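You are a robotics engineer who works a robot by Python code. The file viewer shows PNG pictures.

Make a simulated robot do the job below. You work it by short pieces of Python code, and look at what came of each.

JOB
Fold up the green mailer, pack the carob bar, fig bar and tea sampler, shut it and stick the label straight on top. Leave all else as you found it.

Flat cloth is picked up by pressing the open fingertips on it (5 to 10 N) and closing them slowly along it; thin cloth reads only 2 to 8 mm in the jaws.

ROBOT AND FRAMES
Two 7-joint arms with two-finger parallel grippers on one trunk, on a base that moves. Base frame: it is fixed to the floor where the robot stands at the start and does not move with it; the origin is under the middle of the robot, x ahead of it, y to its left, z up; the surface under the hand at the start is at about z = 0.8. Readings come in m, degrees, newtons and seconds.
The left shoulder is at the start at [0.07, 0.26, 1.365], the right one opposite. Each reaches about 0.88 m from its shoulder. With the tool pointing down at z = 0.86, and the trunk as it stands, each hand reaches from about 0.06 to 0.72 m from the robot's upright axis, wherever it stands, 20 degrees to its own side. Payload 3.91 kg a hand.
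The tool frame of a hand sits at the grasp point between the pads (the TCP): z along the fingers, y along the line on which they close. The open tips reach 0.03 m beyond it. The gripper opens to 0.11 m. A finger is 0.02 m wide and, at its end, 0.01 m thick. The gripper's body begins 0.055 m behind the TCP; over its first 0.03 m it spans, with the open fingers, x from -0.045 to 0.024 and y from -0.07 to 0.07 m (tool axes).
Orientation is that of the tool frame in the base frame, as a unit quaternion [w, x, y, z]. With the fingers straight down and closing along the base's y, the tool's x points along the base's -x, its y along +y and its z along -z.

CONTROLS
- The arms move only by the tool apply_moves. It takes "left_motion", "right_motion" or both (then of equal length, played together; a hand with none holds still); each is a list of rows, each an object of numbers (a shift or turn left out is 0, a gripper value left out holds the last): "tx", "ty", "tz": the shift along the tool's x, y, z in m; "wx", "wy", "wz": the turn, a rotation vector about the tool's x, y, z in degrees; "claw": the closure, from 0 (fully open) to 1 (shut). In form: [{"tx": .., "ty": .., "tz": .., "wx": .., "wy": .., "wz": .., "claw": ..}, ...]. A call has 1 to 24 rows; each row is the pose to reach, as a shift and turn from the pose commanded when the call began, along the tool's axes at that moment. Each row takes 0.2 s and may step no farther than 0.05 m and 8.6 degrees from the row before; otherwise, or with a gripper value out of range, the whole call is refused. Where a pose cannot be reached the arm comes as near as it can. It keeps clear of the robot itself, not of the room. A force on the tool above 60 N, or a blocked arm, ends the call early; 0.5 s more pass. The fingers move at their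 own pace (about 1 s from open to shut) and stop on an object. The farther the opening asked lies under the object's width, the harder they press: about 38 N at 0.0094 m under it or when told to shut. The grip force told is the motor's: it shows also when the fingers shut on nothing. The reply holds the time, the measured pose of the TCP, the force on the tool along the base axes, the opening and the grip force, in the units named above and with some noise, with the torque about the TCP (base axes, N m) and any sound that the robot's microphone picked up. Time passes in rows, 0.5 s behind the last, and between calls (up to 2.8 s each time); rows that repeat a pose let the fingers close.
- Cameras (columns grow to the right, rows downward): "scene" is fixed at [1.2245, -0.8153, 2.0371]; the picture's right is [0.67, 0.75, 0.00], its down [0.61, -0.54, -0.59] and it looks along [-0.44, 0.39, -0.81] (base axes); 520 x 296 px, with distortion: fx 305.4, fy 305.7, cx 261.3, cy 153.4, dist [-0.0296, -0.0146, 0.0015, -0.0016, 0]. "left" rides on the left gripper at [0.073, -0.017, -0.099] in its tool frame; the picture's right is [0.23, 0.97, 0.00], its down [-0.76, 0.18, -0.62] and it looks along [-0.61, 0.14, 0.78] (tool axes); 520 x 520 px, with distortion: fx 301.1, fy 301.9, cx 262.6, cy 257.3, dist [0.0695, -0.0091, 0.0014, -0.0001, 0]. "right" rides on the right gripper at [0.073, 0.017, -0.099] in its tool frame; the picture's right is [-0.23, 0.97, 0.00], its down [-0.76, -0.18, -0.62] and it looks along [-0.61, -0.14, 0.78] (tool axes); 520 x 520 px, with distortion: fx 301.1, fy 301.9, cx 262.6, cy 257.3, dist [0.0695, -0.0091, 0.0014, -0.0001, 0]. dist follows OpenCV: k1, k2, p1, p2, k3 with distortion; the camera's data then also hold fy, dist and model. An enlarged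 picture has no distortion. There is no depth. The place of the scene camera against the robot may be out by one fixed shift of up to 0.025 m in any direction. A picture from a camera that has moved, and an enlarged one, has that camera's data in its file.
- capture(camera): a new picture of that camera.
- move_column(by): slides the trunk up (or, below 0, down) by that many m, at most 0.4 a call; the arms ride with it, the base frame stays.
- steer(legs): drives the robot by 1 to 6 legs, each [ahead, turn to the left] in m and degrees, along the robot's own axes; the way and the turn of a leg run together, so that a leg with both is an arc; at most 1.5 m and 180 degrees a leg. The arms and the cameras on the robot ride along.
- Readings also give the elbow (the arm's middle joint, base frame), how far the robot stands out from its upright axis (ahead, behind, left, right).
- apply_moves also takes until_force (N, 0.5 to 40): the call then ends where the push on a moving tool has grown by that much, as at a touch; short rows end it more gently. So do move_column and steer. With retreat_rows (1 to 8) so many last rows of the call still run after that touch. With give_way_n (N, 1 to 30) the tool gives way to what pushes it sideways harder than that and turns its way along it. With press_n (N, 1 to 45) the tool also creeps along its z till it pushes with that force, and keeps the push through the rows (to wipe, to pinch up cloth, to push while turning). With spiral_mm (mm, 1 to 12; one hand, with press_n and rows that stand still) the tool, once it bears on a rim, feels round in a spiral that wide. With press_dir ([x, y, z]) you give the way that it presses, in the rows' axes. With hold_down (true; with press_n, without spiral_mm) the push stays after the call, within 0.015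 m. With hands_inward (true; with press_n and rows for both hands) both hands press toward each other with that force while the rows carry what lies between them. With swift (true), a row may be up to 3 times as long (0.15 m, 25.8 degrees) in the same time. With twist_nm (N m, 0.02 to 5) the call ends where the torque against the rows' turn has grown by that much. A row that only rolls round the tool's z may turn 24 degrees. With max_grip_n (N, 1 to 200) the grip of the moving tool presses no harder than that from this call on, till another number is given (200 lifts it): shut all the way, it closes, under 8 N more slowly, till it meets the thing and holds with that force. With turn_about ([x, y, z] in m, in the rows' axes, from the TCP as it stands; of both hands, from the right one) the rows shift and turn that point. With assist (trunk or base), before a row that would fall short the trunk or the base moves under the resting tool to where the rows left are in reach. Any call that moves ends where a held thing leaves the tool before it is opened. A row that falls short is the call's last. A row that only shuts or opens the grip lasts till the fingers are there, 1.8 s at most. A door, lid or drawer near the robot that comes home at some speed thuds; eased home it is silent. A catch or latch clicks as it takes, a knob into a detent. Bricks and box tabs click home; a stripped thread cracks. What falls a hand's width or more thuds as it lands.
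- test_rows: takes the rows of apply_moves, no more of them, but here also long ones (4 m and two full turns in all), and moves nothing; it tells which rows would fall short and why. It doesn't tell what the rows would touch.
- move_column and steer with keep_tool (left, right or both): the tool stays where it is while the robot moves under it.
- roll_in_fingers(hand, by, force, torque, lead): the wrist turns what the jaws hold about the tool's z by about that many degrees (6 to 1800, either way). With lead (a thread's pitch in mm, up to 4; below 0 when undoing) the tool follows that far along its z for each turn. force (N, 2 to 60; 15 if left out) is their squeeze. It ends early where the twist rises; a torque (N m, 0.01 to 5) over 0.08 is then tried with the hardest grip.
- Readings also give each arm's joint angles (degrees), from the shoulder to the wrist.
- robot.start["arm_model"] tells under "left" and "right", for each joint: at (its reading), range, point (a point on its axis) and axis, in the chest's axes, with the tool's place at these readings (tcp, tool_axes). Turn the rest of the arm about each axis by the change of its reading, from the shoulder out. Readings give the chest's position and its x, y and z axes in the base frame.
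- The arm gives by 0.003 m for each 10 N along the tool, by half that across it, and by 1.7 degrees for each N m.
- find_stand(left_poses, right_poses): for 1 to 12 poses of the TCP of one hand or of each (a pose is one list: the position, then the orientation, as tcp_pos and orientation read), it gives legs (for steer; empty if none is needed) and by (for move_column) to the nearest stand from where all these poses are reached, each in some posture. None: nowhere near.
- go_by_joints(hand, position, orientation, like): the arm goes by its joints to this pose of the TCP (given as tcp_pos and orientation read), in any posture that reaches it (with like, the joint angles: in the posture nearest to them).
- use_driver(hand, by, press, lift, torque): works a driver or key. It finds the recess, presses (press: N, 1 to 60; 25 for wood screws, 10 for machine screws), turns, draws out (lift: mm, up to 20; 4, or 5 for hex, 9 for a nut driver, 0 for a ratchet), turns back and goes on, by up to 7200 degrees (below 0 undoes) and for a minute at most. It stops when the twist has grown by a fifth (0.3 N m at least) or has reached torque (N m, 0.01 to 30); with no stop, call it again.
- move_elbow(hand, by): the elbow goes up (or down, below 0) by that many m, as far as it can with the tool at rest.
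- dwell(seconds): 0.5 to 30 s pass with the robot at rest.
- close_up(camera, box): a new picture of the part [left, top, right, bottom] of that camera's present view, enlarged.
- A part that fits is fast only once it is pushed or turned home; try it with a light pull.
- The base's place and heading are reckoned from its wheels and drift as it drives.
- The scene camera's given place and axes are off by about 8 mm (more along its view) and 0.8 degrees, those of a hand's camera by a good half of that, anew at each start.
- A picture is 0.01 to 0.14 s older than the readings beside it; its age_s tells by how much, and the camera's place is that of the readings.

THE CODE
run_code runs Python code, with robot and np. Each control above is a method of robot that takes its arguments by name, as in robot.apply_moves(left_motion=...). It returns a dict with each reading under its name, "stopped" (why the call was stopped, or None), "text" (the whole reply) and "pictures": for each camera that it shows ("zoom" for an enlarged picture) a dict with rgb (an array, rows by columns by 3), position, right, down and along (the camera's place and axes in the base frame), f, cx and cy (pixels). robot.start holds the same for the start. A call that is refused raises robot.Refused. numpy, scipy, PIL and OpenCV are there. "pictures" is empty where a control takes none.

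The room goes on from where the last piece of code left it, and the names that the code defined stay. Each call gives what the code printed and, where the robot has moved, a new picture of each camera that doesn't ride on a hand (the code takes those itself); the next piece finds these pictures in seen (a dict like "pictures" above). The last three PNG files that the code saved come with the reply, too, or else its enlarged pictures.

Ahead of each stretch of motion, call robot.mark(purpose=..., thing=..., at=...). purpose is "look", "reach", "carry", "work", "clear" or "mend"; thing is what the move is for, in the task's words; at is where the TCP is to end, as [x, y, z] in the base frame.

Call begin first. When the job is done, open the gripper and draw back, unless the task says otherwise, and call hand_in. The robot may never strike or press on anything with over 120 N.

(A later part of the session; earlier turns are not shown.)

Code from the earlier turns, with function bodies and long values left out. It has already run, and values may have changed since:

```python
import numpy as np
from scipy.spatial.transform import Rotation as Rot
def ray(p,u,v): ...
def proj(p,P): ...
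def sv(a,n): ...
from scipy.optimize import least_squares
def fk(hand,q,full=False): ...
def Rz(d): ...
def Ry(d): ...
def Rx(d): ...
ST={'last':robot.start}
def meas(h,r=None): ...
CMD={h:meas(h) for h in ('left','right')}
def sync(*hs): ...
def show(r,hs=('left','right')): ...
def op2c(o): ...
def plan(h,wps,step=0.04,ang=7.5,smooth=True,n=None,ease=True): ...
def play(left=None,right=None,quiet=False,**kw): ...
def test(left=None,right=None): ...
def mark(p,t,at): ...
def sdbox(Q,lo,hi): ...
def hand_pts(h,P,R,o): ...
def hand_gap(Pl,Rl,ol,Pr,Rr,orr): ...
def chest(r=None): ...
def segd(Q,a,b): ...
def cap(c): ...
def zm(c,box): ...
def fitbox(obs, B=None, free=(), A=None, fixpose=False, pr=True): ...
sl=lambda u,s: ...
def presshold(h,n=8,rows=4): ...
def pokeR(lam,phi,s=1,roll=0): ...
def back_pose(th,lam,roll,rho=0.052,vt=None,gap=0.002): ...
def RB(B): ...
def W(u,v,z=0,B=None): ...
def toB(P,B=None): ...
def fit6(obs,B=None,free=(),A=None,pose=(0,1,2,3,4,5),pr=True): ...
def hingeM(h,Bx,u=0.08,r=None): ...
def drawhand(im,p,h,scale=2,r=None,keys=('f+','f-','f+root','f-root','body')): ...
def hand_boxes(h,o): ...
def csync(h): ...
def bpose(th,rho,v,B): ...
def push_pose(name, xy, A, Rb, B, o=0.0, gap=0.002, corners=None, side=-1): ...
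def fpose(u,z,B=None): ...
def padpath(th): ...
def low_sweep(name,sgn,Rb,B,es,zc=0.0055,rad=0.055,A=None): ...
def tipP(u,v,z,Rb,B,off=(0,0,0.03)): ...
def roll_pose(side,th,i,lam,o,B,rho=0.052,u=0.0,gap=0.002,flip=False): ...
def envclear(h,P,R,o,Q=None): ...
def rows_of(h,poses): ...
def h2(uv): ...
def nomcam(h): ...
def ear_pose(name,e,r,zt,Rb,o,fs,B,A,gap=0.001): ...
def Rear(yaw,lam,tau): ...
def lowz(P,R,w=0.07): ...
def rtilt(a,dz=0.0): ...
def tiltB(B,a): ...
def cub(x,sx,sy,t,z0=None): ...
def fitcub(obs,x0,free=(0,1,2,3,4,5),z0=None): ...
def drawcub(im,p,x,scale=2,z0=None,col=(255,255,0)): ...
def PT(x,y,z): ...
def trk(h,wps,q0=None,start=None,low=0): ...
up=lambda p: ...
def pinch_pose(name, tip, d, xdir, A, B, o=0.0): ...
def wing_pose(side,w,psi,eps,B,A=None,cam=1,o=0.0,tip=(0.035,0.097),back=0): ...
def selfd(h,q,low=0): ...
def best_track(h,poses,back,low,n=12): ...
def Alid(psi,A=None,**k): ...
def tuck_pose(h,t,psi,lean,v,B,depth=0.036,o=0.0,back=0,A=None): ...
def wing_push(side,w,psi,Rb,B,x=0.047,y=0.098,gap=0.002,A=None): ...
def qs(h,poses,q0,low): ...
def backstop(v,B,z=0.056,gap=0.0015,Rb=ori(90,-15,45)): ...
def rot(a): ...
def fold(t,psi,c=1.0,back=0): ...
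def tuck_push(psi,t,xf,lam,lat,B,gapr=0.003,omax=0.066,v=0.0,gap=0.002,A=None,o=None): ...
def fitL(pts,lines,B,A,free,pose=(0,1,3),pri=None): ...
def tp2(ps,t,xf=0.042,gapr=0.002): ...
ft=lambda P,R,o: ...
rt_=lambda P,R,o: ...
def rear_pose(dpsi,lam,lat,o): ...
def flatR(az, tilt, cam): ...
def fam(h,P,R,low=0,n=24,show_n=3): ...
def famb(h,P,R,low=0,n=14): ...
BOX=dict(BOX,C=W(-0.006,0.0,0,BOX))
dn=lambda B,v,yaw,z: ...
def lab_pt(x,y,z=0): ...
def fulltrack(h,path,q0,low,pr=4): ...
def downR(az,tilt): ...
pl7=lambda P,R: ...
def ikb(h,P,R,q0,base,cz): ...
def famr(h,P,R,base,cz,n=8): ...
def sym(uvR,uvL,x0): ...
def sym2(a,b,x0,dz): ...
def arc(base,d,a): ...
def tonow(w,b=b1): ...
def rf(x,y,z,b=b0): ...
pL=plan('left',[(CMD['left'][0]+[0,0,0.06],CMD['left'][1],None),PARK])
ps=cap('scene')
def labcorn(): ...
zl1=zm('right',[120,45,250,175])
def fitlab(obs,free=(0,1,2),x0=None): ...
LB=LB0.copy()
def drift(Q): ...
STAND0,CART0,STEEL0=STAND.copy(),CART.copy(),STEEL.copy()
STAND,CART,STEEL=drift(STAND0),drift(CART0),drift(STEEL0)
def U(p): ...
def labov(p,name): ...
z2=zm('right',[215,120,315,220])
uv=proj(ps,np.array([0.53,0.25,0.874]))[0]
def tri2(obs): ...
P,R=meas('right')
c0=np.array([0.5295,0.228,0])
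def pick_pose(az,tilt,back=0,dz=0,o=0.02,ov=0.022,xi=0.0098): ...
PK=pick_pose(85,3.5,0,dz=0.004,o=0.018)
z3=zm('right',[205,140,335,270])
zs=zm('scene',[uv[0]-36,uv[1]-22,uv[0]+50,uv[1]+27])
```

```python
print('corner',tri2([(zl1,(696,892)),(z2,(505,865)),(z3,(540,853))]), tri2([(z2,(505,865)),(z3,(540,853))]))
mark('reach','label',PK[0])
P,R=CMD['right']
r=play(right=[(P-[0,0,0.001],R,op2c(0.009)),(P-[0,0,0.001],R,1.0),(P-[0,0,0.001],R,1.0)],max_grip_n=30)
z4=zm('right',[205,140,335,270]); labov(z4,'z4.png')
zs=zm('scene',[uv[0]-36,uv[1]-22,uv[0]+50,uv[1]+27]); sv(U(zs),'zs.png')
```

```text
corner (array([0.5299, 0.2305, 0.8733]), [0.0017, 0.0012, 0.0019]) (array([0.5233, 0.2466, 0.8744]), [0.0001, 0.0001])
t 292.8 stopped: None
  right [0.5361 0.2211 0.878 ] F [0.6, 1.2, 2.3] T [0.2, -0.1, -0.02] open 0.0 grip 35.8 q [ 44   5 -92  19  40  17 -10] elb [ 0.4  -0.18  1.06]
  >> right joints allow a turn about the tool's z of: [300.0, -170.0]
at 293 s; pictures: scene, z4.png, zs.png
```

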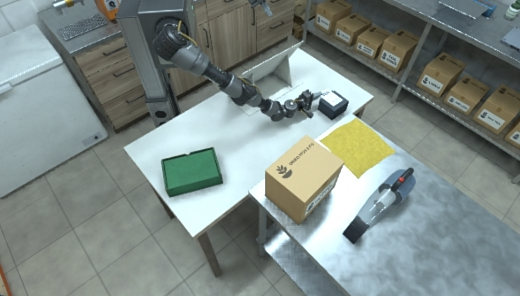

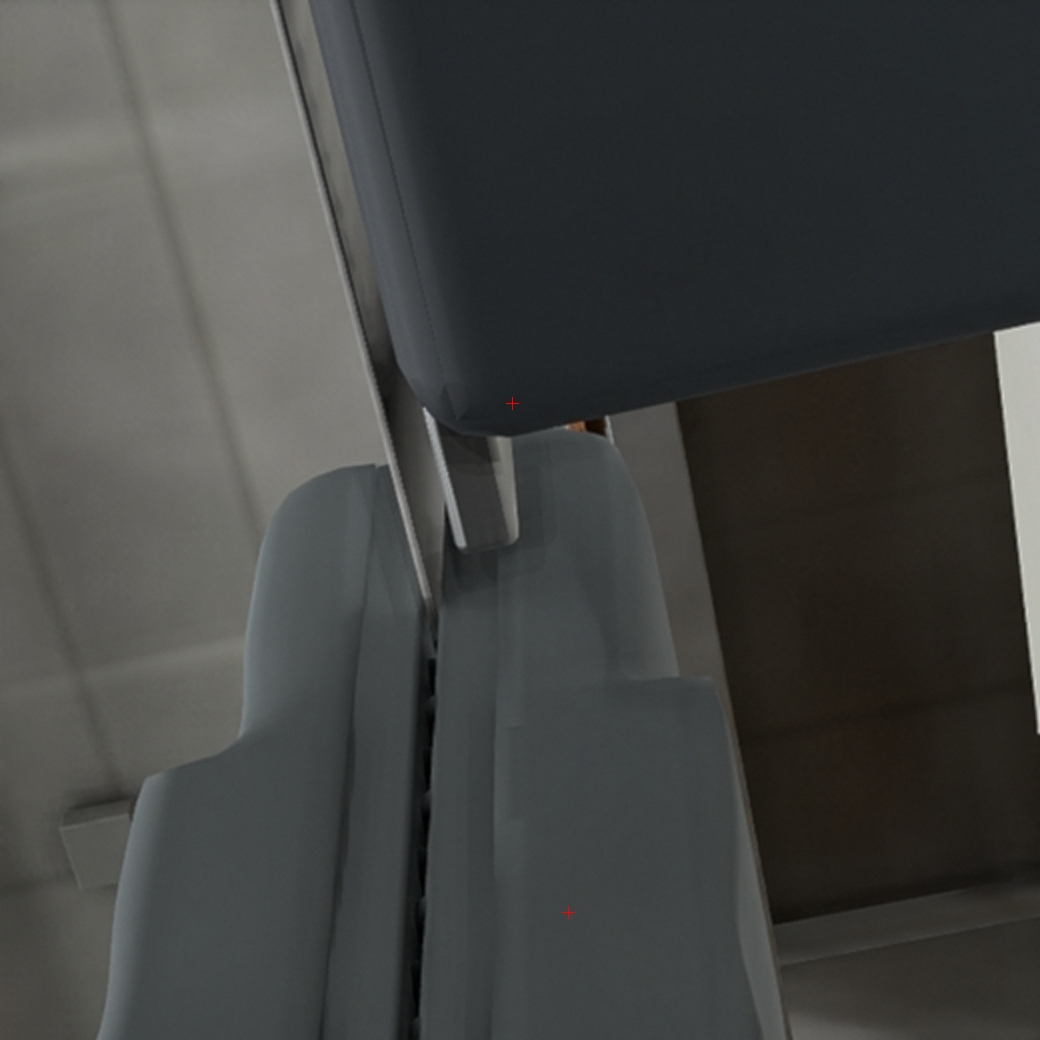

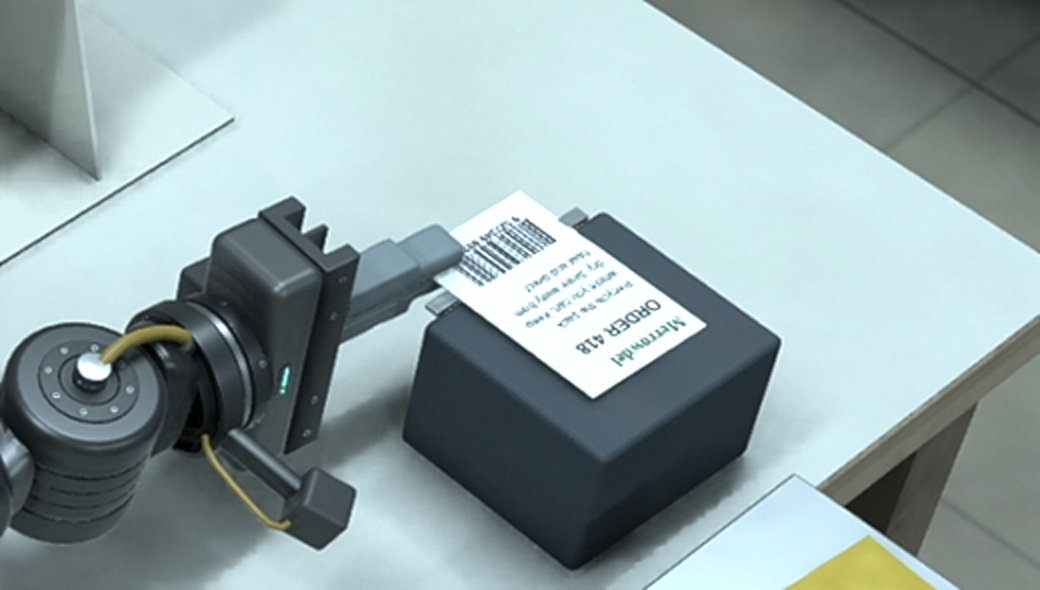

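```python
P,R=meas('right')
# label corners in the tool frame (plane y=0)
LC=np.array([(lab_pt(sx*0.05715,sy*0.0381)+[0.001,0.001,0]-P)@R for sx,sy in ((-1,-1),(1,-1),(1,1),(-1,1))]); LC[:,1]=0
print(np.round(LC,4))
print([ (j['range']) for j in robot.start['arm_model']['right']['joints']] if 'joints' in robot.start['arm_model']['right'] else robot.start['arm_model']['right'].keys())
def lab_frame(LC):
    c=LC.mean(0); ex=(LC[1]+LC[2]-LC[0]-LC[3]); ex/=np.linalg.norm(ex); ey=(LC[3]+LC[2]-LC[0]-LC[1]); ey-=ex*(ex@ey); ey/=np.linalg.norm(ey); return c,np.c_[ex,ey,np.cross(ex,ey)]
LID=dict(z0=0.0725,sl=3.0)   # lid top in the box frame at u=0, slope in degrees (rising with u)
def lay_pose(B,tilt,vc=-0.017,uc=0.0,h=0.0,back=0.0,o=0.0,yaw=0.0):
    c,Rl=lab_frame(LC)
    Rlid=RB(B)@Ry(-LID['sl'])@Rz(yaw); Rw=Rlid@Rx(-tilt)
    edge=W(uc,vc+0.0381,LID['z0']+uc*np.tan(np.radians(LID['sl']))+h,B)
    Rt=Rw@Rl.T; Pt=edge-Rt@(c+Rl@np.array([0,0.0381,0]))
    return Pt-back*Rt[:,2],Rt,op2c(o)
def boxgap(h,P,R,o,B):
    Q=toB(hand_pts(h,P,R,o),B); return sdbox(Q,(-0.080,-0.1215,0),(0.080,0.1215,0.076)).min()
for tl in (14,16,18,20,22,25):
    x=lay_pose(BOX,tl); Q=toB(hand_pts('right',x[0],x[1],0.006))
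    body=Q[(hand_pts('right',x[0],x[1],0.006)-x[0])@x[1][:,2]<-0.05]
    fing=Q[(hand_pts('right',x[0],x[1],0.006)-x[0])@x[1][:,2]>=-0.05]
    print(tl,np.round(x[0],3),np.round(x[1][:,2],2),'body gap %.4f'%sdbox(body,(-0.080,-0.1215,0),(0.080,0.1215,0.076)).min(),'finger low %.4f'%fing[:,2].min())
for hd in (-15,-23,-30):
    for tl in (16,22):
        x=lay_pose(BOX,tl); q,e,pts,clr=ikb('right',x[0],x[1],np.array([68,62,-113,125,6,-45,-9.]),(-0.011,-0.288,hd),1.335)
        print(hd,tl,np.round(q).astype(int),'e %.3f'%e,np.round(pts[3],2),'%.3f'%clr)
```

```text
[[-0.0066  0.      0.0073]
 [ 0.1072  0.      0.0171]
 [ 0.1007  0.      0.093 ]
 [-0.0132  0.      0.0831]]
dict_keys(['at', 'range', 'point', 'axis', 'slides', 'tcp', 'tool_axes'])
14 [ 0.392 -0.57   0.893] [ 0.46  0.86 -0.24] body gap 0.0033 finger low 0.0697
16 [ 0.392 -0.569  0.896] [ 0.46  0.85 -0.27] body gap 0.0040 finger low 0.0716
18 [ 0.392 -0.568  0.899] [ 0.45  0.84 -0.3 ] body gap 0.0044 finger low 0.0735
20 [ 0.392 -0.567  0.901] [ 0.45  0.83 -0.34] body gap 0.0047 finger low 0.0754
22 [ 0.393 -0.566  0.904] [ 0.45  0.81 -0.37] body gap 0.0047 finger low 0.0773
25 [ 0.393 -0.564  0.908] [ 0.44  0.79 -0.42] body gap 0.0045 finger low 0.0801
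-15 16 [  57   47 -118   90   21   27  -40] e 0.000 [ 0.14 -0.86  1.17] 0.403
-15 22 [  61   48 -118   96   14   19  -42] e 0.000 [ 0.14 -0.87  1.19] 0.400
-23 16 [  59   37 -117   84   16   30  -39] e 0.000 [ 0.12 -0.85  1.16] 0.403
-23 22 [  63   38 -118   90   10   23  -40] e 0.000 [ 0.12 -0.86  1.18] 0.400
-30 16 [  61   28 -117   77   13   34  -38] e 0.000 [ 0.1  -0.83  1.15] 0.403
-30 22 [  65   29 -117   83    6   26  -39] e 0.000 [ 0.1  -0.84  1.18] 0.400
at 293 s; pictures: none, as the robot has not moved
```

```python
P,R=meas('right')
for sy in (-0.056,0.056): print(sy,np.round(proj(zs,P+R@np.array([0.024,sy,-0.055])+[-0.013,0.012,0])[0]*2+0.5))
bn=(-0.0088,-0.2924,53.2)
CAR2=(np.array([0.535,-0.02,0.965]),flatR(97,20,-1),1.0)
P,R=CMD['right']
pC=plan('right',[(P+[0,-0.004,0.018],R,1.0),(P+[-0.002,-0.07,0.05],flatR(86,8,-1),1.0),CAR2],step=0.04)
test(right=pC); q=fulltrack('right',pC,ST['last']['right_joint angles'],0,pr=2)
for x in pC: 
    L=x[0]+LC@x[1].T; print(np.round(x[0],3),'lab z %.3f'%L[:,2].min(),envclear('right',x[0],x[1],0.0,STAND),envclear('right',x[0],x[1],0.0,CART))
# sweep of the turn
c,Rc=chest(); qr=q; ql=np.array(ST['last']['left_joint angles'])
ENV=np.vstack([STAND,CART,STEEL])
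for d in range(0,-81,-10):
    M=Rz(d); o=np.array([bn[0],bn[1],0]); T=lambda X:(X-o)@M.T+o
    out=[]
    for h,qq,(Ph,Rh) in (('right',qr,CAR2[:2]),('left',ql,meas('left'))):
        pts=T(fk(h,qq,True)[2]@Rc.T+c)
        clr=min(segd(ENV,pts[1],pts[3])-0.062,segd(ENV,pts[3],pts[4])-0.055,segd(ENV,pts[4],pts[6])-0.05)
        out+=[h,'%.3f'%clr,envclear(h,T(Ph),M@Rh,0,ENV)]
    L=T(CAR2[0]+LC@CAR2[1].T); out+=['lab %.3f'%min(np.linalg.norm(ENV-l,axis=1).min() for l in L),'z %.3f'%L[:,2].min(),'hand low %.3f'%hand_pts('right',CAR2[0],CAR2[1],0)[:,2].min(),np.round(T(CAR2[0]),3)]
    print(d,*out)
```

```text
-0.056 [368. 254.]
0.056 [324. 442.]
TEST 8 rows: every row is in reach
    [0.54 0.21 0.9 ] [  50   14 -109   37   43    0   -3] e 0.000 [ 0.46 -0.2   1.09] 0.129
    [0.53 0.14 0.93] [  59   31 -117   70   43   -9  -11] e 0.000 [ 0.55 -0.27  1.15] 0.148
    [0.53 0.07 0.95] [  65   43 -123   88   39   -8  -16] e 0.000 [ 0.59 -0.33  1.19] 0.148
    [ 0.53 -0.    0.96] [  70   54 -129  100   35   -4  -19] e 0.000 [ 0.61 -0.39  1.24] 0.138
    [ 0.54 -0.02  0.96] [  71   56 -130  101   34   -2  -20] e 0.000 [ 0.61 -0.4   1.24] 0.137
  worst 0.000 clr 0.129
[0.536 0.214 0.9  ] lab z 0.893 wrist 198 cam 101
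[0.535 0.183 0.918] lab z 0.909 wrist 191 cam 99
[0.534 0.144 0.931] lab z 0.917 wrist 195 cam 97
[0.534 0.108 0.942] lab z 0.924 wrist 202 cam 97
[0.534 0.071 0.951] lab z 0.930 wrist 208 cam 100
[0.535 0.034 0.959] lab z 0.933 wrist 210 cam 102
[ 0.535 -0.004  0.964] lab z 0.934 bump 213 cam 104
[ 0.535 -0.02   0.965] lab z 0.933 bump 214 cam 105
0 right 0.137 cam 105 left 0.283 f+ 177 lab 0.108 z 0.933 hand low 0.932 [ 0.535 -0.02   0.965]
-10 right 0.142 cam 90 left 0.227 f- 112 lab 0.061 z 0.933 hand low 0.932 [ 0.574 -0.119  0.965]
-20 right 0.140 cam 86 left 0.190 f- 85 lab 0.048 z 0.933 hand low 0.932 [ 0.595 -0.222  0.965]
-30 right 0.152 cam 97 left 0.177 f- 117 lab 0.044 z 0.933 hand low 0.932 [ 0.598 -0.328  0.965]
-40 right 0.203 f+ 119 left 0.184 body 138 lab 0.049 z 0.933 hand low 0.932 [ 0.583 -0.433  0.965]
-50 right 0.285 f+ 170 left 0.203 body 167 lab 0.117 z 0.933 hand low 0.932 [ 0.549 -0.534  0.965]
-60 right 0.378 f- 263 left 0.224 body 196 lab 0.210 z 0.933 hand low 0.932 [ 0.499 -0.627  0.965]
-70 right 0.475 f- 363 left 0.239 house 231 lab 0.314 z 0.933 hand low 0.932 [ 0.433 -0.71   0.965]
-80 right 0.572 f- 468 left 0.226 f+ 236 lab 0.422 z 0.933 hand low 0.932 [ 0.354 -0.781  0.965]
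at 293 s; pictures: scene
```

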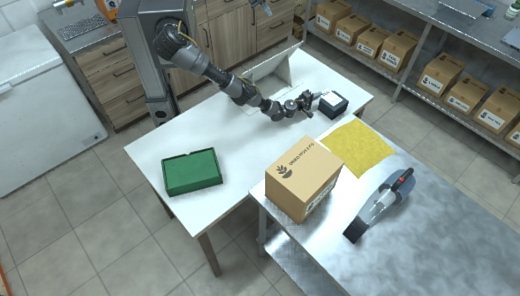

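```python
CAR2=(np.array([0.48,-0.06,0.975]),flatR(97,22,-1),1.0)
P,R=CMD['right']
pC=plan('right',[(P+[0,-0.004,0.018],R,1.0),(P+[-0.008,-0.07,0.05],flatR(86,8,-1),1.0),CAR2],step=0.04)
pC=[(P+[0,0,0.004],R,1.0)]+pC
rt=test(right=pC); q=fulltrack('right',pC,ST['last']['right_joint angles'],0,pr=3)
for d in range(0,-81,-10):
    M=Rz(d); T=lambda X:(X-o)@M.T+o
    L=T(CAR2[0]+LC@CAR2[1].T); print(d,envclear('right',T(CAR2[0]),M@CAR2[1],0,ENV),'lab %.3f'%min(np.linalg.norm(ENV-l,axis=1).min() for l in L),end=' | ')
assert 'every row' in rt['text']
mark('carry','label',lay_pose(BOX,19)[0])
r=play(right=pC)
uvl=proj(ps,meas('right')[0])[0]
zs=zm('scene',[uvl[0]-36,uvl[1]-24,uvl[0]+50,uvl[1]+25]); sv(U(zs),'zs.png')
pr5=cap('right'); sv(U(pr5),'r5.png')
```

```text
TEST 10 rows: every row is in reach
    [0.54 0.22 0.88] [ 46   8 -98  25  40  11  -8] e 0.000 [ 0.42 -0.19  1.07] 0.091
    [0.53 0.14 0.93] [  56   32 -112   73   40   -8  -15] e 0.000 [ 0.55 -0.28  1.14] 0.156
    [0.51 0.03 0.96] [  63   50 -120  101   36  -11  -24] e 0.000 [ 0.59 -0.37  1.2 ] 0.153
    [ 0.48 -0.06  0.98] [  66   62 -125  116   31  -10  -31] e 0.000 [ 0.6  -0.45  1.24] 0.164
  worst 0.000 clr 0.091
0 cam 155 lab 0.157 | -10 cam 139 lab 0.113 | -20 cam 138 lab 0.086 | -30 cam 156 lab 0.077 | -40 f+ 184 lab 0.082 | -50 f+ 223 lab 0.138 | -60 f- 297 lab 0.245 | -70 f- 384 lab 0.333 | -80 f- 475 lab 0.428 | t 295.3 stopped: None
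  right [ 0.478  -0.0608  0.975 ] F [0.0, -0.3, -1.7] T [-0.02, 0.01, 0.0] open 0.0 grip 35.2 q [  65   62 -124  116   31  -10  -31] elb [ 0.6  -0.45  1.23]
  >> right joints allow a turn about the tool's z of: [200.0, -140.0]
at 295 s; pictures: scene, zs.png, r5.png
```

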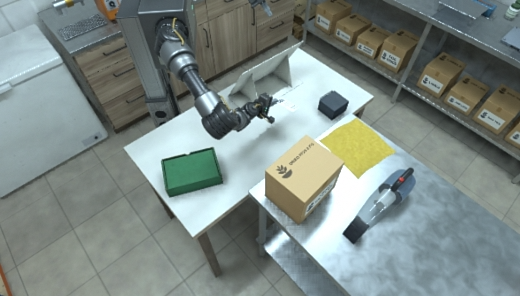

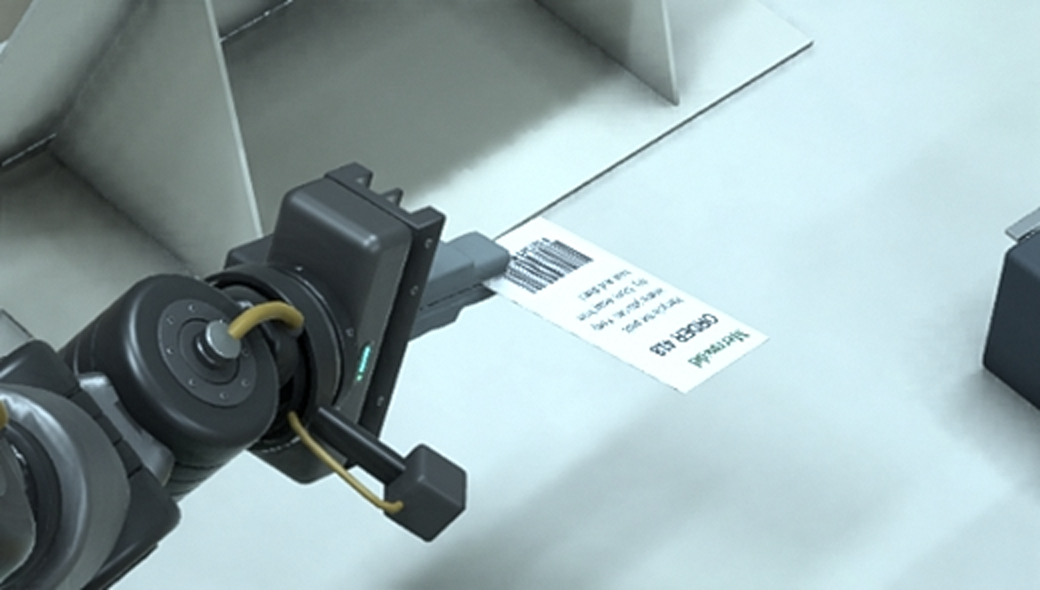

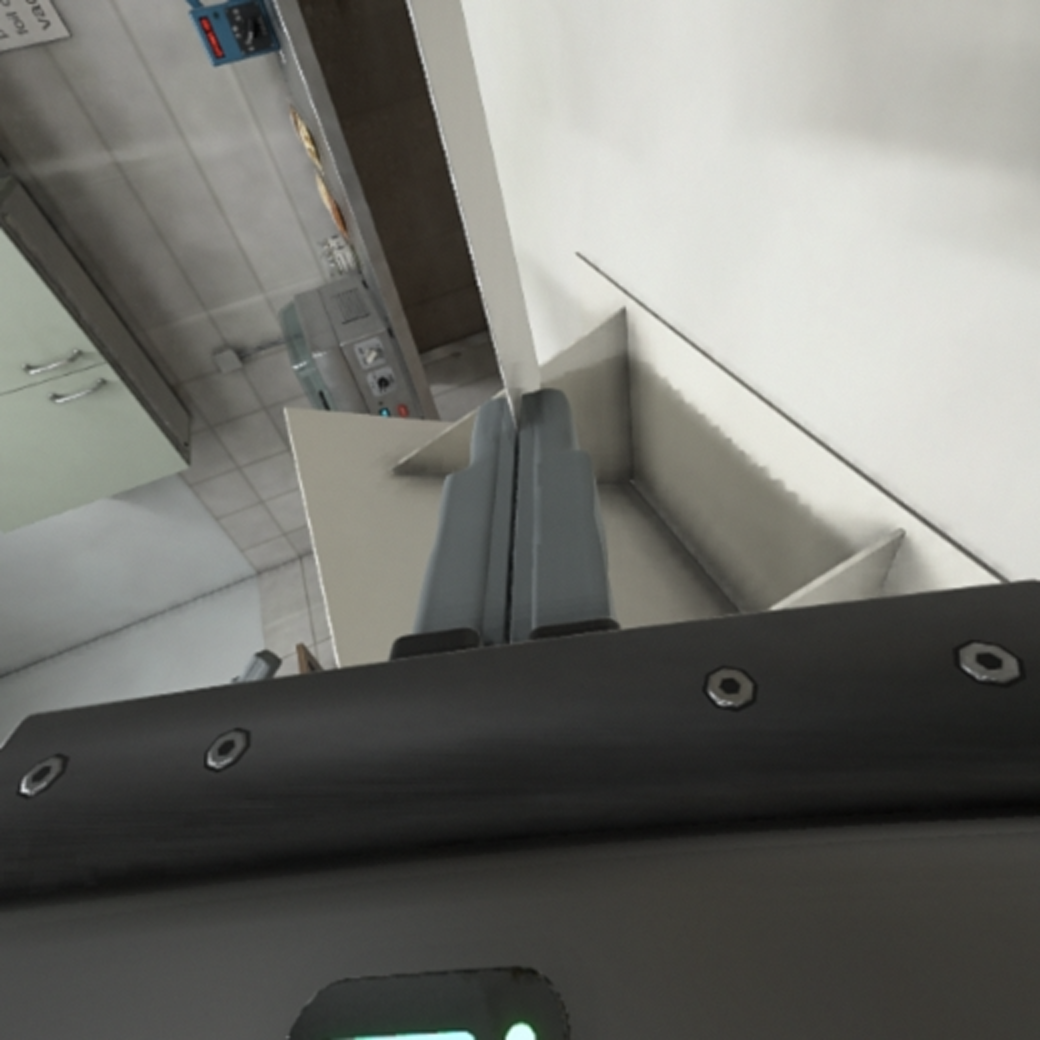

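```python
zs_hold=zs; HOLD=meas('right')
mark('carry','label',lay_pose(BOX,19)[0])
r=robot.steer(legs=[[0,-75]]); ST['last']=r; sync(); show(r)
print([l for l in r['text'].split('\n') if l.startswith(('robot x','chest'))])
pl6=cap('left'); pr6=cap('right'); sv(U(pl6),'l6.png'); sv(U(pr6),'r6.png')
uvl=proj(ps,np.array([0.45,-0.63,0.9]))[0]
zs6=zm('scene',[uvl[0]-70,uvl[1]-42,uvl[0]+70,uvl[1]+38]); sv(U(zs6),'zs.png')
```

```text
t 299.4 stopped: None
  left [ 0.5289 -0.2949  1.1879] F [-0.9, -0.1, 0.3] T [0.01, -0.03, 0.0] open 0.0 grip 29.5 q [ 112   45 -102  134  -64  -18   89] elb [0.5  0.05 1.44]
  right [ 0.3405 -0.7041  0.9748] F [0.3, 0.0, 0.6] T [0.03, 0.02, -0.01] open 0.0 grip 34.8 q [  65   62 -124  116   30  -10  -31] elb [-0.   -0.92  1.24]
['robot x, y, heading: [-0.0129, -0.2929, -22.0]', 'chest position: [-0.0088, -0.2929, 1.3341]', 'chest axes: [[0.9274, -0.3741, -0.0002], [0.3741, 0.9274, 0.0], [0.0002, -0.0001, 1.0]]']
at 299 s; pictures: scene, l6.png, r6.png, zs.png
```

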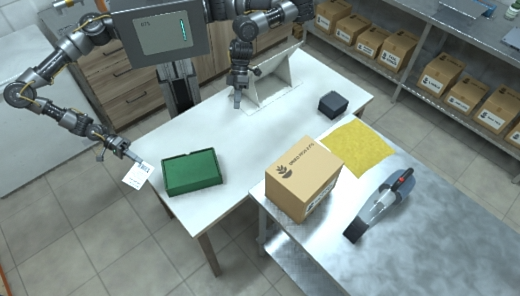

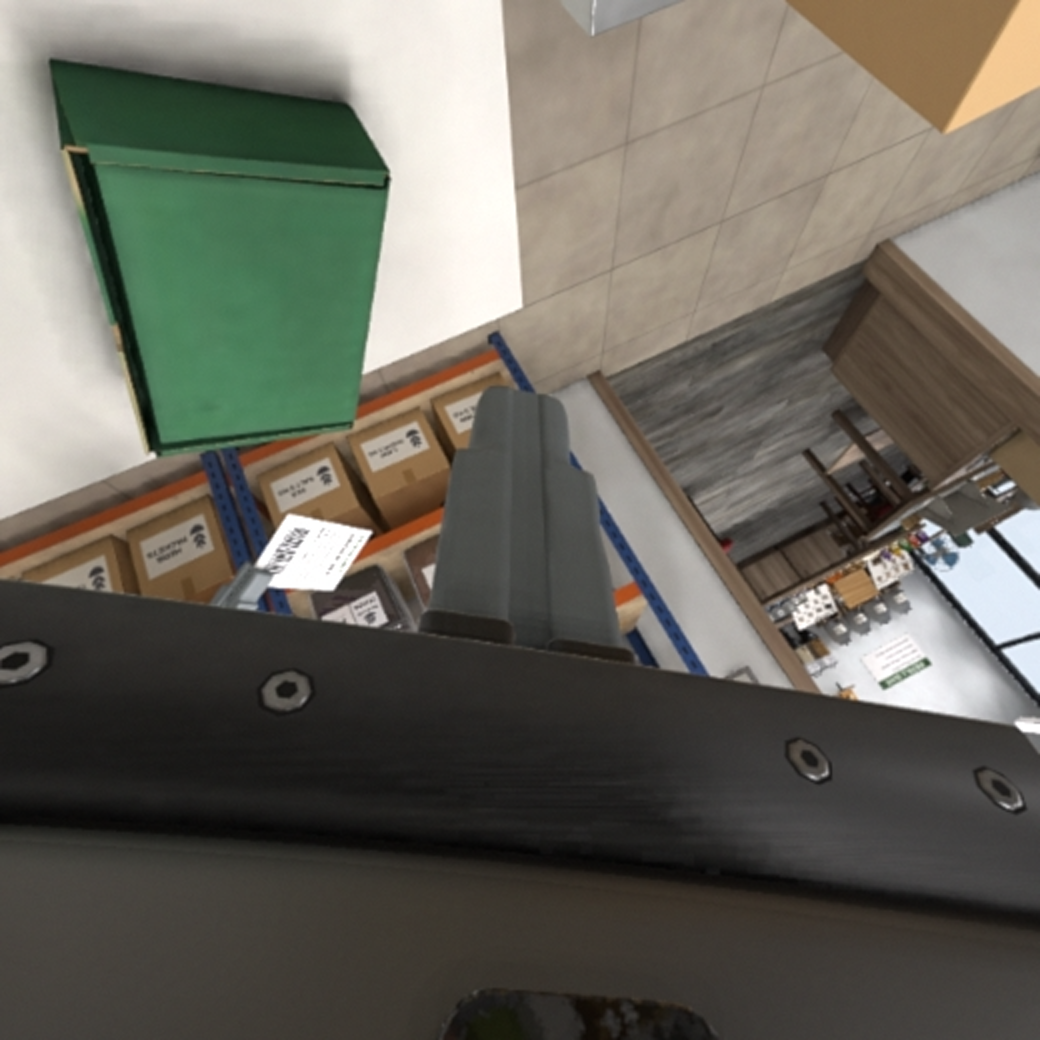

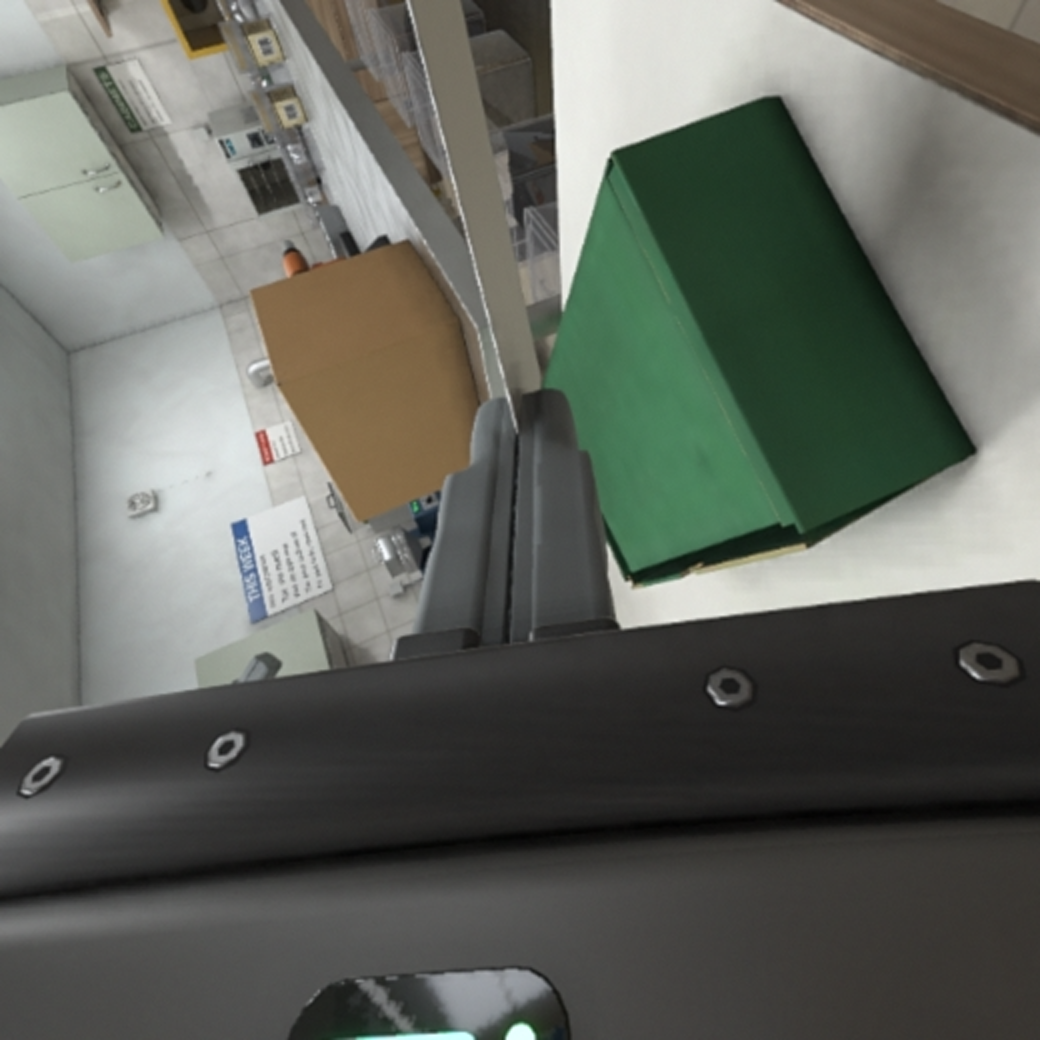

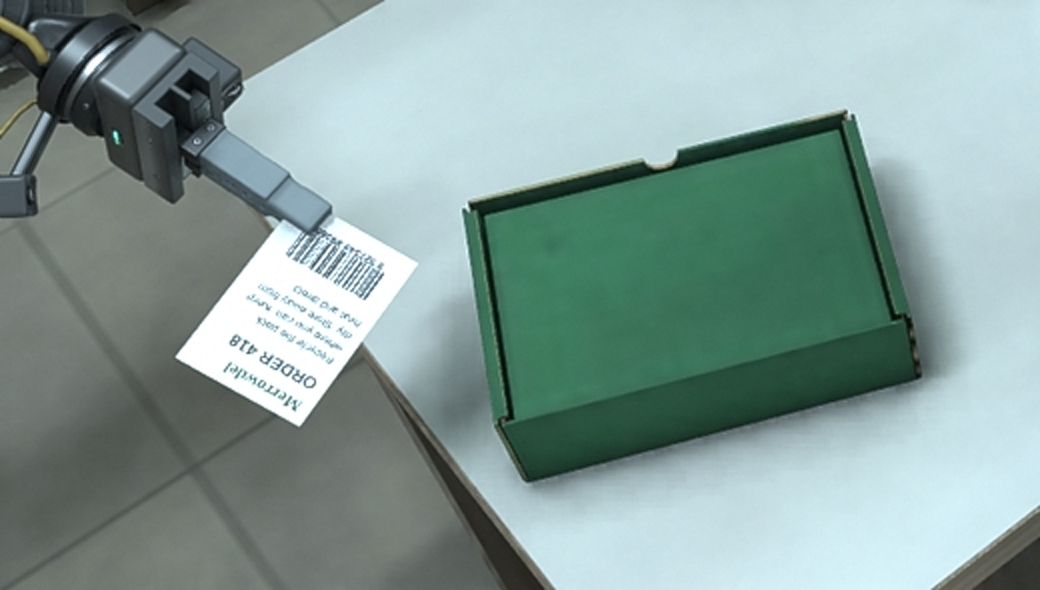

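```python
STAND,CART,STEEL=STAND0,CART0,STEEL0
def fitB(obs,B0,free=(0,1,3)):
    b=np.r_[B0['C'],B0['th']]; free=list(free)
    def mk(x): bb=b.copy(); bb[free]=x; return dict(C=bb[:3],th=bb[3],pitch=0.,roll=0.)
    def f(x):
        B=mk(x); return np.concatenate([(proj(p,W(*q,B=B))[0]-h2(uv))*600/max(600,p['f']) for p,l in obs for q,uv in l])
    s=least_squares(f,b[free],x_scale=np.array([.01,.01,.01,3])[free]); B=mk(s.x); print(np.round(B['C'],4),'th %.2f'%B['th'],np.round(s.fun,1)); return B
a,w,hh=0.0785,0.1215,0.076
oL=[(pl6,[((-a,w,0),(50,59)),((a,w,0),(346,103)),((a,w,hh),(389,174)),((a,-w,hh),(353,428)),((-a+0.005,-w,hh),(158,456))])]
oR=[(pr6,[((a,-w,0),(779,97)),((-a,-w,0),(975,452)),((a,-w,hh),(612,153)),((-a,-w,hh),(803,533))])]
oS=[(zs6,[((-a,-w,hh),(463,210)),((-a,w,hh),(853,115)),((a,w,hh),(909,316)),((a,-w,hh),(497,427)),((a,w,0),(921,376)),((a,-w,0),(527,481))])]
for o_ in (oL,oR,oS):
    fitB(o_,BOX); fitB(o_,BOX,(0,1,2,3))
P,R=meas('right')
print('label pred scene',np.round(proj(zs6,P+LC@R.T)*2+0.5)); print('label pred left',np.round(proj(pl6,P+LC@R.T)*2+0.5))
zl6=zm('left',[105,245,195,315]); sv(U(zl6),'zl6.png')
zl6b=zm('left',[10,15,240,245]); sv(U(zl6b),'zl6b.png')
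```

```text
[ 0.4634 -0.5327  0.8028] th -23.19 [-0.4 -0.9  0.   0.5 -0.4  1.  -1.8 -0.1  2.3 -1.1]
[ 0.4635 -0.5316  0.8046] th -23.16 [-0.8 -1.   0.3  0.4 -0.1  1.1 -1.5  0.3  2.3 -0.5]
[ 0.4579 -0.5352  0.8028] th -23.15 [ 0.  -2.2  2.3  0.6 -3.6  1.3 -2.8  1.7]
[ 0.4608 -0.5326  0.7991] th -23.58 [ 1.6 -1.   1.1 -0.5 -0.6  2.1 -2.1 -0.4]
[ 0.4644 -0.5372  0.8028] th -23.29 [ 0.8  0.1 -0.8  0.2 -0.7 -0.2  0.4 -1.1 -0.5  0.7  0.8  0.7]
[ 0.4712 -0.5393  0.8135] th -23.30 [ 0.3 -0.2 -0.5 -0.4 -0.2 -0.3 -0.1 -0.9  0.   0.8  0.4  1. ]
label pred scene [[303. 192.]
 [180. 354.]
 [305. 422.]
 [422. 258.]]
label pred left [[236. 584.]
 [328. 590.]
 [367. 531.]
 [282. 513.]]
at 299 s; pictures: zl6.png, zl6b.png
```

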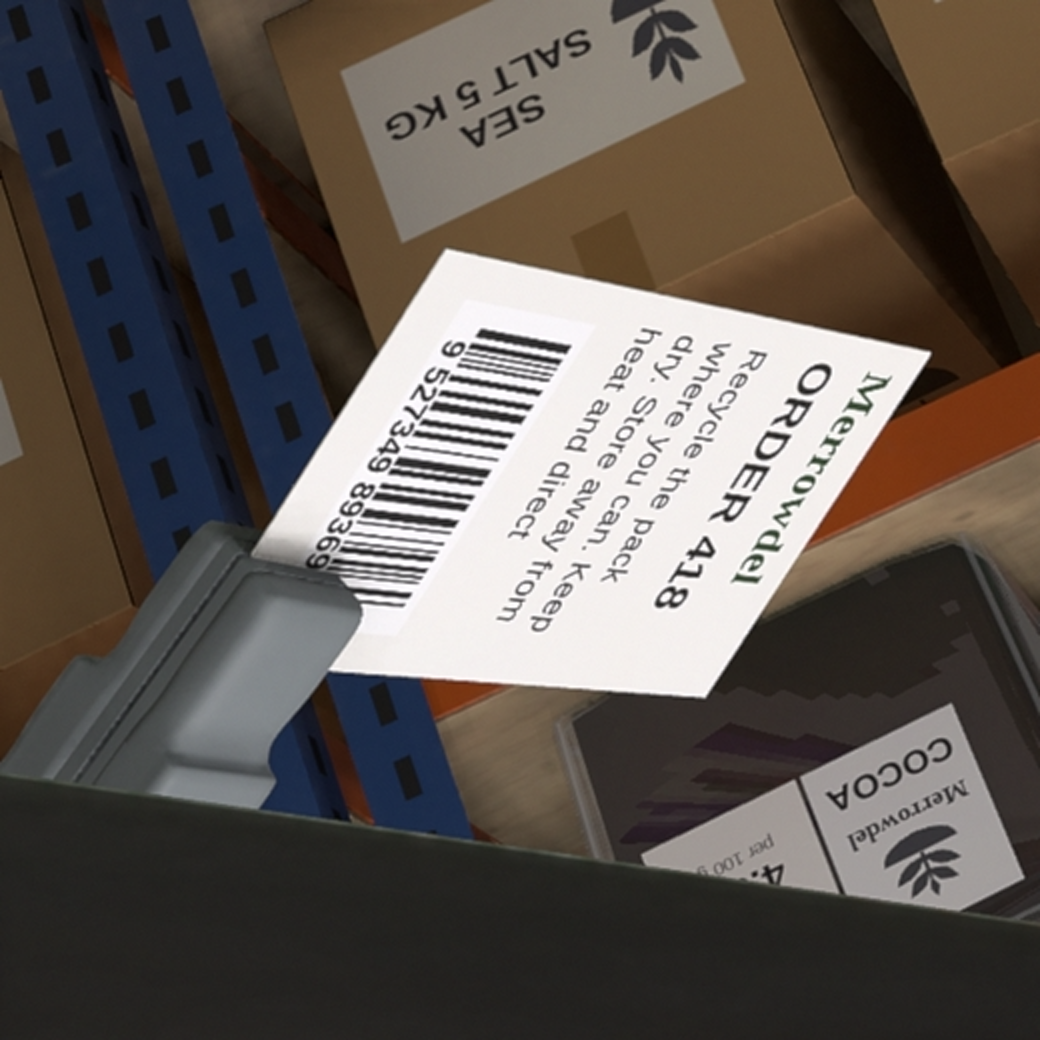

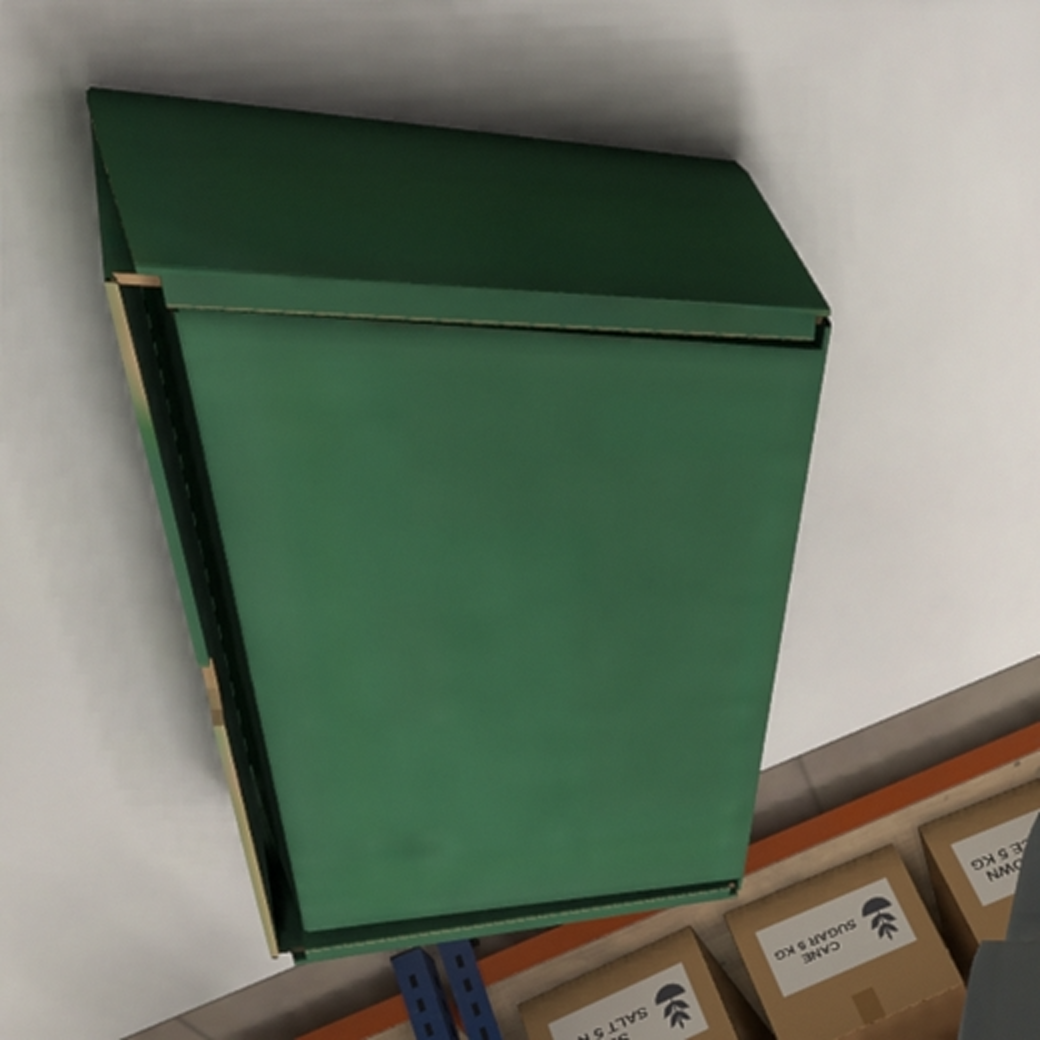

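```python
BOX=dict(C=np.array([0.4634,-0.5330,0.8028]),th=-23.2,pitch=0.,roll=0.)
BR=dict(C=np.array([0.4600,-0.5340,0.8005]),th=-23.3,pitch=0.,roll=0.)
SG=((-1,-1),(1,-1),(1,1),(-1,1))
def fitheld(obs,P,R,free,size=(0.1143,0.0762)):
    c,Rl=lab_frame(LC); b=np.r_[0,0,0,0,0,0,size]; free=list(free)
    def cs(b):
        M=Rl@Rot.from_rotvec(np.radians(b[3:6])).as_matrix(); return np.array([c+Rl@b[:3]+M@np.array([sx*b[6]/2,sy*b[7]/2,0]) for sx,sy in SG])
    def f(x):
        bb=b.copy(); bb[free]=x; C=P+cs(bb)@R.T
        return np.concatenate([(proj(p,C[k])[0]-h2(uv))*600/max(600,p['f']) for p,d in obs for k,uv in d.items()])
    s=least_squares(f,b[free],x_scale=np.array([.01,.01,.01,3,3,3,.01,.01])[free]); bb=b.copy(); bb[free]=s.x; print(np.round(bb,4),np.round(s.fun,1)); return cs(bb)
P,R=meas('right')
oS=(zs6,{1:(175,356),2:(300,427),3:(418,263)}); oL=(zl6,{1:(707,698),2:(931,352),3:(446,249)})
fitheld([oS],P,R,(0,1,5,6,7)); fitheld([oL],P,R,(0,1,5,6,7)); fitheld([oS,oL],P,R,(0,1,2,5,6,7)); fitheld([oS,oL],P,R,(0,1,2,3,4,5,6,7))
# own camera: edges of the label's underside in the tool frame
zr6=zm('right',[170,0,390,220]); sv(U(zr6),'zr6.png')
print(np.round(proj(zr6,P+np.array([LC[0]+(LC[1]-LC[0])*t for t in (0.15,0.3,0.6)]+[LC[3]+(LC[2]-LC[3])*t for t in (0,0.3,0.6)])@R.T)*2+0.5))
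```

```text
[ 0.0033 -0.0006  0.      0.      0.     -0.4662  0.1137  0.0765] [-0.1  0.2 -0.  -0.2  0.1  0.1]
[ 0.0082 -0.0005  0.      0.      0.     -0.0684  0.116   0.0768] [-0.3 -0.2  0.3  0.  -0.   0.1]
[ 0.0044  0.0011  0.0031  0.      0.     -0.1323  0.1146  0.0761] [ 0.2  0.9  0.4  0.3  0.5 -0.  -0.6  0.1  0.   0.3  0.1  0.3]
[ 0.0046  0.0011  0.0031 -0.6735 -0.3327 -0.1037  0.1139  0.0758] [ 0.4  0.8  0.4  0.2  0.3  0.3 -0.1  0.4 -0.2  0.3 -0.   0.1]
[[ 411. 1004.]
 [ 361.  811.]
 [ 234.  313.]
 [ 464.  868.]
 [ 406.  606.]
 [ 334.  283.]]
at 299 s; pictures: zr6.png
```

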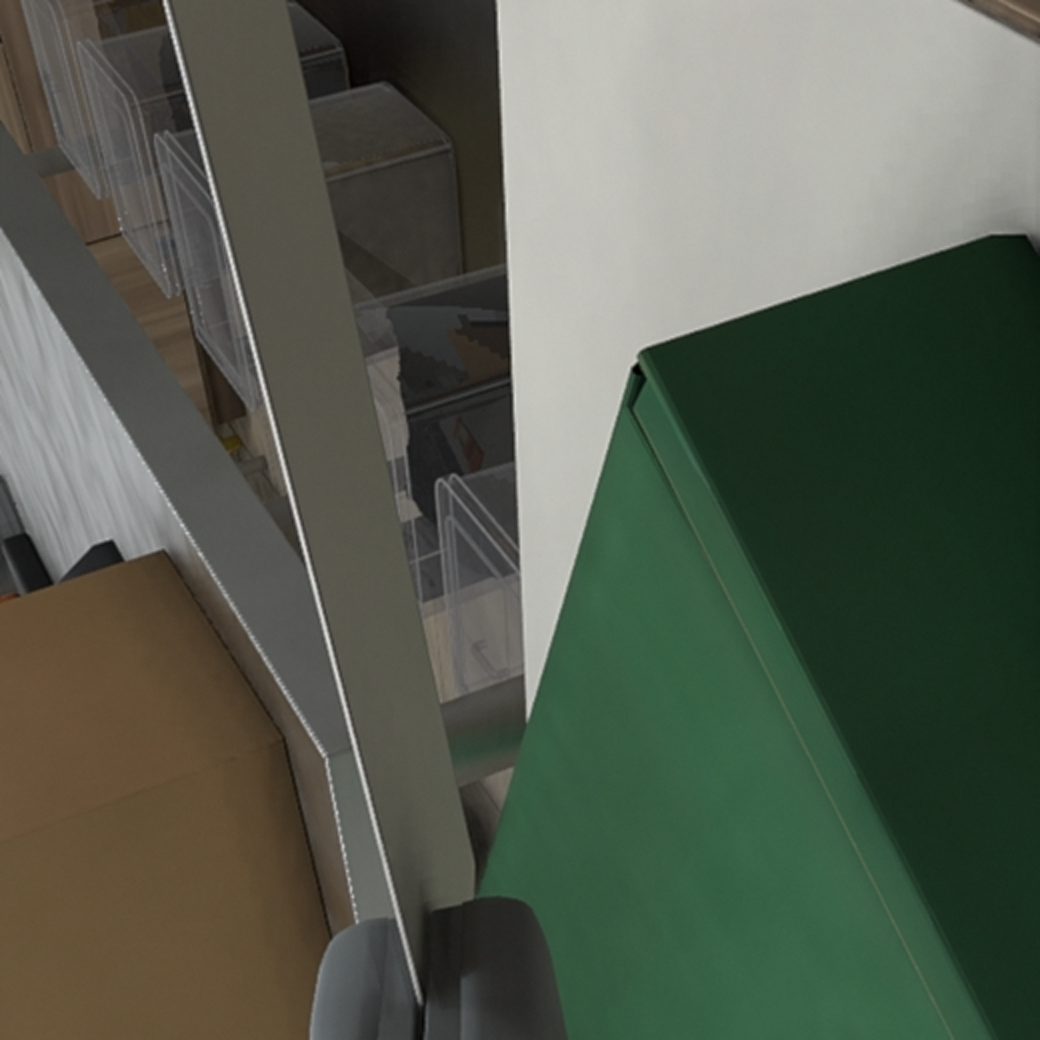

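```python
VC=-0.022; TL=20; UC=0.001
def lidz(u): return LID['z0']+u*np.tan(np.radians(LID['sl']))
print(np.round(RB(BOX).T@pL[0][1],2))
RLb=np.array([[0,1,0],[1,0,0],[0,0,-1.]])   # left tool: x along +v, y along +u, z down
def lpress(u,v,h=0.0,lean=0.0):
    Rb=Rx(-lean)@RLb; P,R=tipP(u,v,lidz(u)+h,Rb,BOX); return P,R,1.0
EDGE=VC+0.0381
HL=lpress(-0.005,EDGE+0.001,0.045); HR=lay_pose(BR,TL,VC,UC,h=0.010)
mid=lay_pose(BR,TL,VC-0.02,UC-0.01,h=0.04)
pR2=plan('right',[mid,HR],step=0.035,ang=7.5); pL2=plan('left',[lpress(0.0,EDGE+0.04,0.12),HL],step=0.04,n=len(pR2))
pR2=plan('right',[mid,HR],n=len(pL2))
print(len(pR2),len(pL2)); rt=test(left=pL2,right=pR2)
for a_,b_ in zip(pL2,pR2):
    L=toB(b_[0]+LC@b_[1].T,BR)
    print(np.round(a_[0],3),np.round(b_[0],3),'gap %.3f'%hand_gap(a_[0],a_[1],0,b_[0],b_[1],0),'box R %.3f'%boxgap('right',b_[0],b_[1],0,BR),'lab z %.3f'%L[:,2].min(),envclear('left',a_[0],a_[1],0,np.vstack([CART,STEEL,STAND])))
fulltrack('left',pL2,ST['last']['left_joint angles'],0,pr=4); fulltrack('right',pR2,ST['last']['right_joint angles'],0,pr=4)
x=lay_pose(BR,TL,VC,UC); y=lpress(-0.005,EDGE+0.001,0.003)
print('final gap',hand_gap(y[0],y[1],0,x[0],x[1],0.007)); Q=hand_pts('right',x[0],x[1],0.007); body=toB(Q[(Q-x[0])@x[1][:,2]<-0.05],BR); print('body gap',sdbox(body,(-0.080,-0.1215,0),(0.080,0.1215,0.076)).min(), 'finger low',toB(Q[(Q-x[0])@x[1][:,2]>-0.05],BR)[:,2].min(),'lid',lidz(-0.037))
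print(np.round(toB(x[0]+LC@x[1].T,BR),4))
```

```text
[[-0.01  1.   -0.  ]
 [ 1.    0.01 -0.01]
 [-0.01 -0.   -1.  ]]
9 9
TEST 9 rows: every row is in reach
[ 0.526 -0.319  1.176] [ 0.341 -0.691  0.975] gap 0.407 box R 0.090 lab z 0.140 f+ 236
[ 0.519 -0.357  1.152] [ 0.342 -0.671  0.973] gap 0.347 box R 0.080 lab z 0.140 f+ 236
[ 0.512 -0.392  1.127] [ 0.346 -0.653  0.969] gap 0.292 box R 0.073 lab z 0.139 f+ 240
[ 0.505 -0.422  1.099] [ 0.35  -0.635  0.965] gap 0.241 box R 0.068 lab z 0.135 body 234
[ 0.497 -0.45   1.069] [ 0.355 -0.619  0.958] gap 0.194 box R 0.061 lab z 0.128 body 233
[ 0.489 -0.473  1.037] [ 0.362 -0.604  0.95 ] gap 0.148 box R 0.054 lab z 0.121 house 240
[ 0.48  -0.494  1.004] [ 0.369 -0.589  0.941] gap 0.105 box R 0.044 lab z 0.111 f+ 246
[ 0.47  -0.51   0.966] [ 0.381 -0.576  0.921] gap 0.066 box R 0.019 lab z 0.092 body 244
[ 0.466 -0.515  0.95 ] [ 0.388 -0.571  0.909] gap 0.051 box R 0.010 lab z 0.080 body 241
    [ 0.53 -0.32  1.18] [ 111   39 -103  131  -65  -16   91] e 0.000 [0.51 0.01 1.44] 0.230
    [ 0.5  -0.45  1.07] [ 101    8 -108   97  -68    2   88] e 0.000 [ 0.51 -0.2   1.4 ] 0.221
    [ 0.47 -0.52  0.95] [  88   -9 -116   70  -65    7   80] e 0.000 [ 0.46 -0.3   1.31] 0.200
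  worst 0.000 clr 0.200
    [ 0.34 -0.69  0.97] [  65   62 -124  116   29   -8  -32] e 0.000 [ 0.   -0.92  1.23] 0.550
    [ 0.36 -0.62  0.96] [  69   52 -126  108   21    9  -36] e 0.000 [ 0.07 -0.91  1.23] 0.494
    [ 0.39 -0.57  0.91] [  66   39 -125   92   19   21  -37] e 0.000 [ 0.13 -0.87  1.19] 0.422
  worst 0.000 clr 0.422
final gap 0.045900438554688075
body gap 0.009655073684513099 finger low 0.0749953066615323 lid 0.07056091216652748
[[-0.0574 -0.0555  0.0956]
 [ 0.0567 -0.0555  0.1016]
 [ 0.0581  0.0161  0.0756]
 [-0.0561  0.0161  0.0696]]
at 299 s; pictures: scene
```

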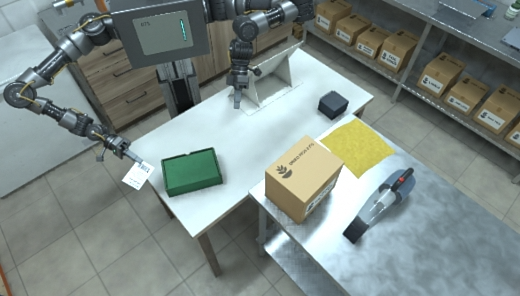

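```python
mark('carry','label',lay_pose(BR,TL,VC,UC)[0])
r=play(left=pL2,right=pR2)
pl7=cap('left'); pr7=cap('right')
uvb=proj(ps,W(0,0,0.07))[0]
zs7=zm('scene',[uvb[0]-50,uvb[1]-30,uvb[0]+40,uvb[1]+24]); sv(U(zs7),'zs.png')
sv(U(pl7),'l7.png'); sv(U(pr7),'r7.png')
```

```text
!! off by left [-0.0015  0.0027  0.0009]
t 301.8 stopped: None
  left [ 0.464  -0.5126  0.9509] F [0.2, -0.1, 0.1] T [0.0, -0.01, -0.01] open 0.0 grip 29.8 q [  88   -9 -115   71  -66    6   80] elb [ 0.46 -0.29  1.31]
  right [ 0.3855 -0.5711  0.9086] F [0.2, 0.2, -1.2] T [-0.02, 0.01, -0.03] open 0.0 grip 35.9 q [  63   40 -121   92   15   22  -39] elb [ 0.12 -0.87  1.18]
  >> left joints allow a turn about the tool's z of: [270.0, -100.0] | right joints allow a turn about the tool's z of: [230.0, -140.0]
at 302 s; pictures: scene, zs.png, l7.png, r7.png
```

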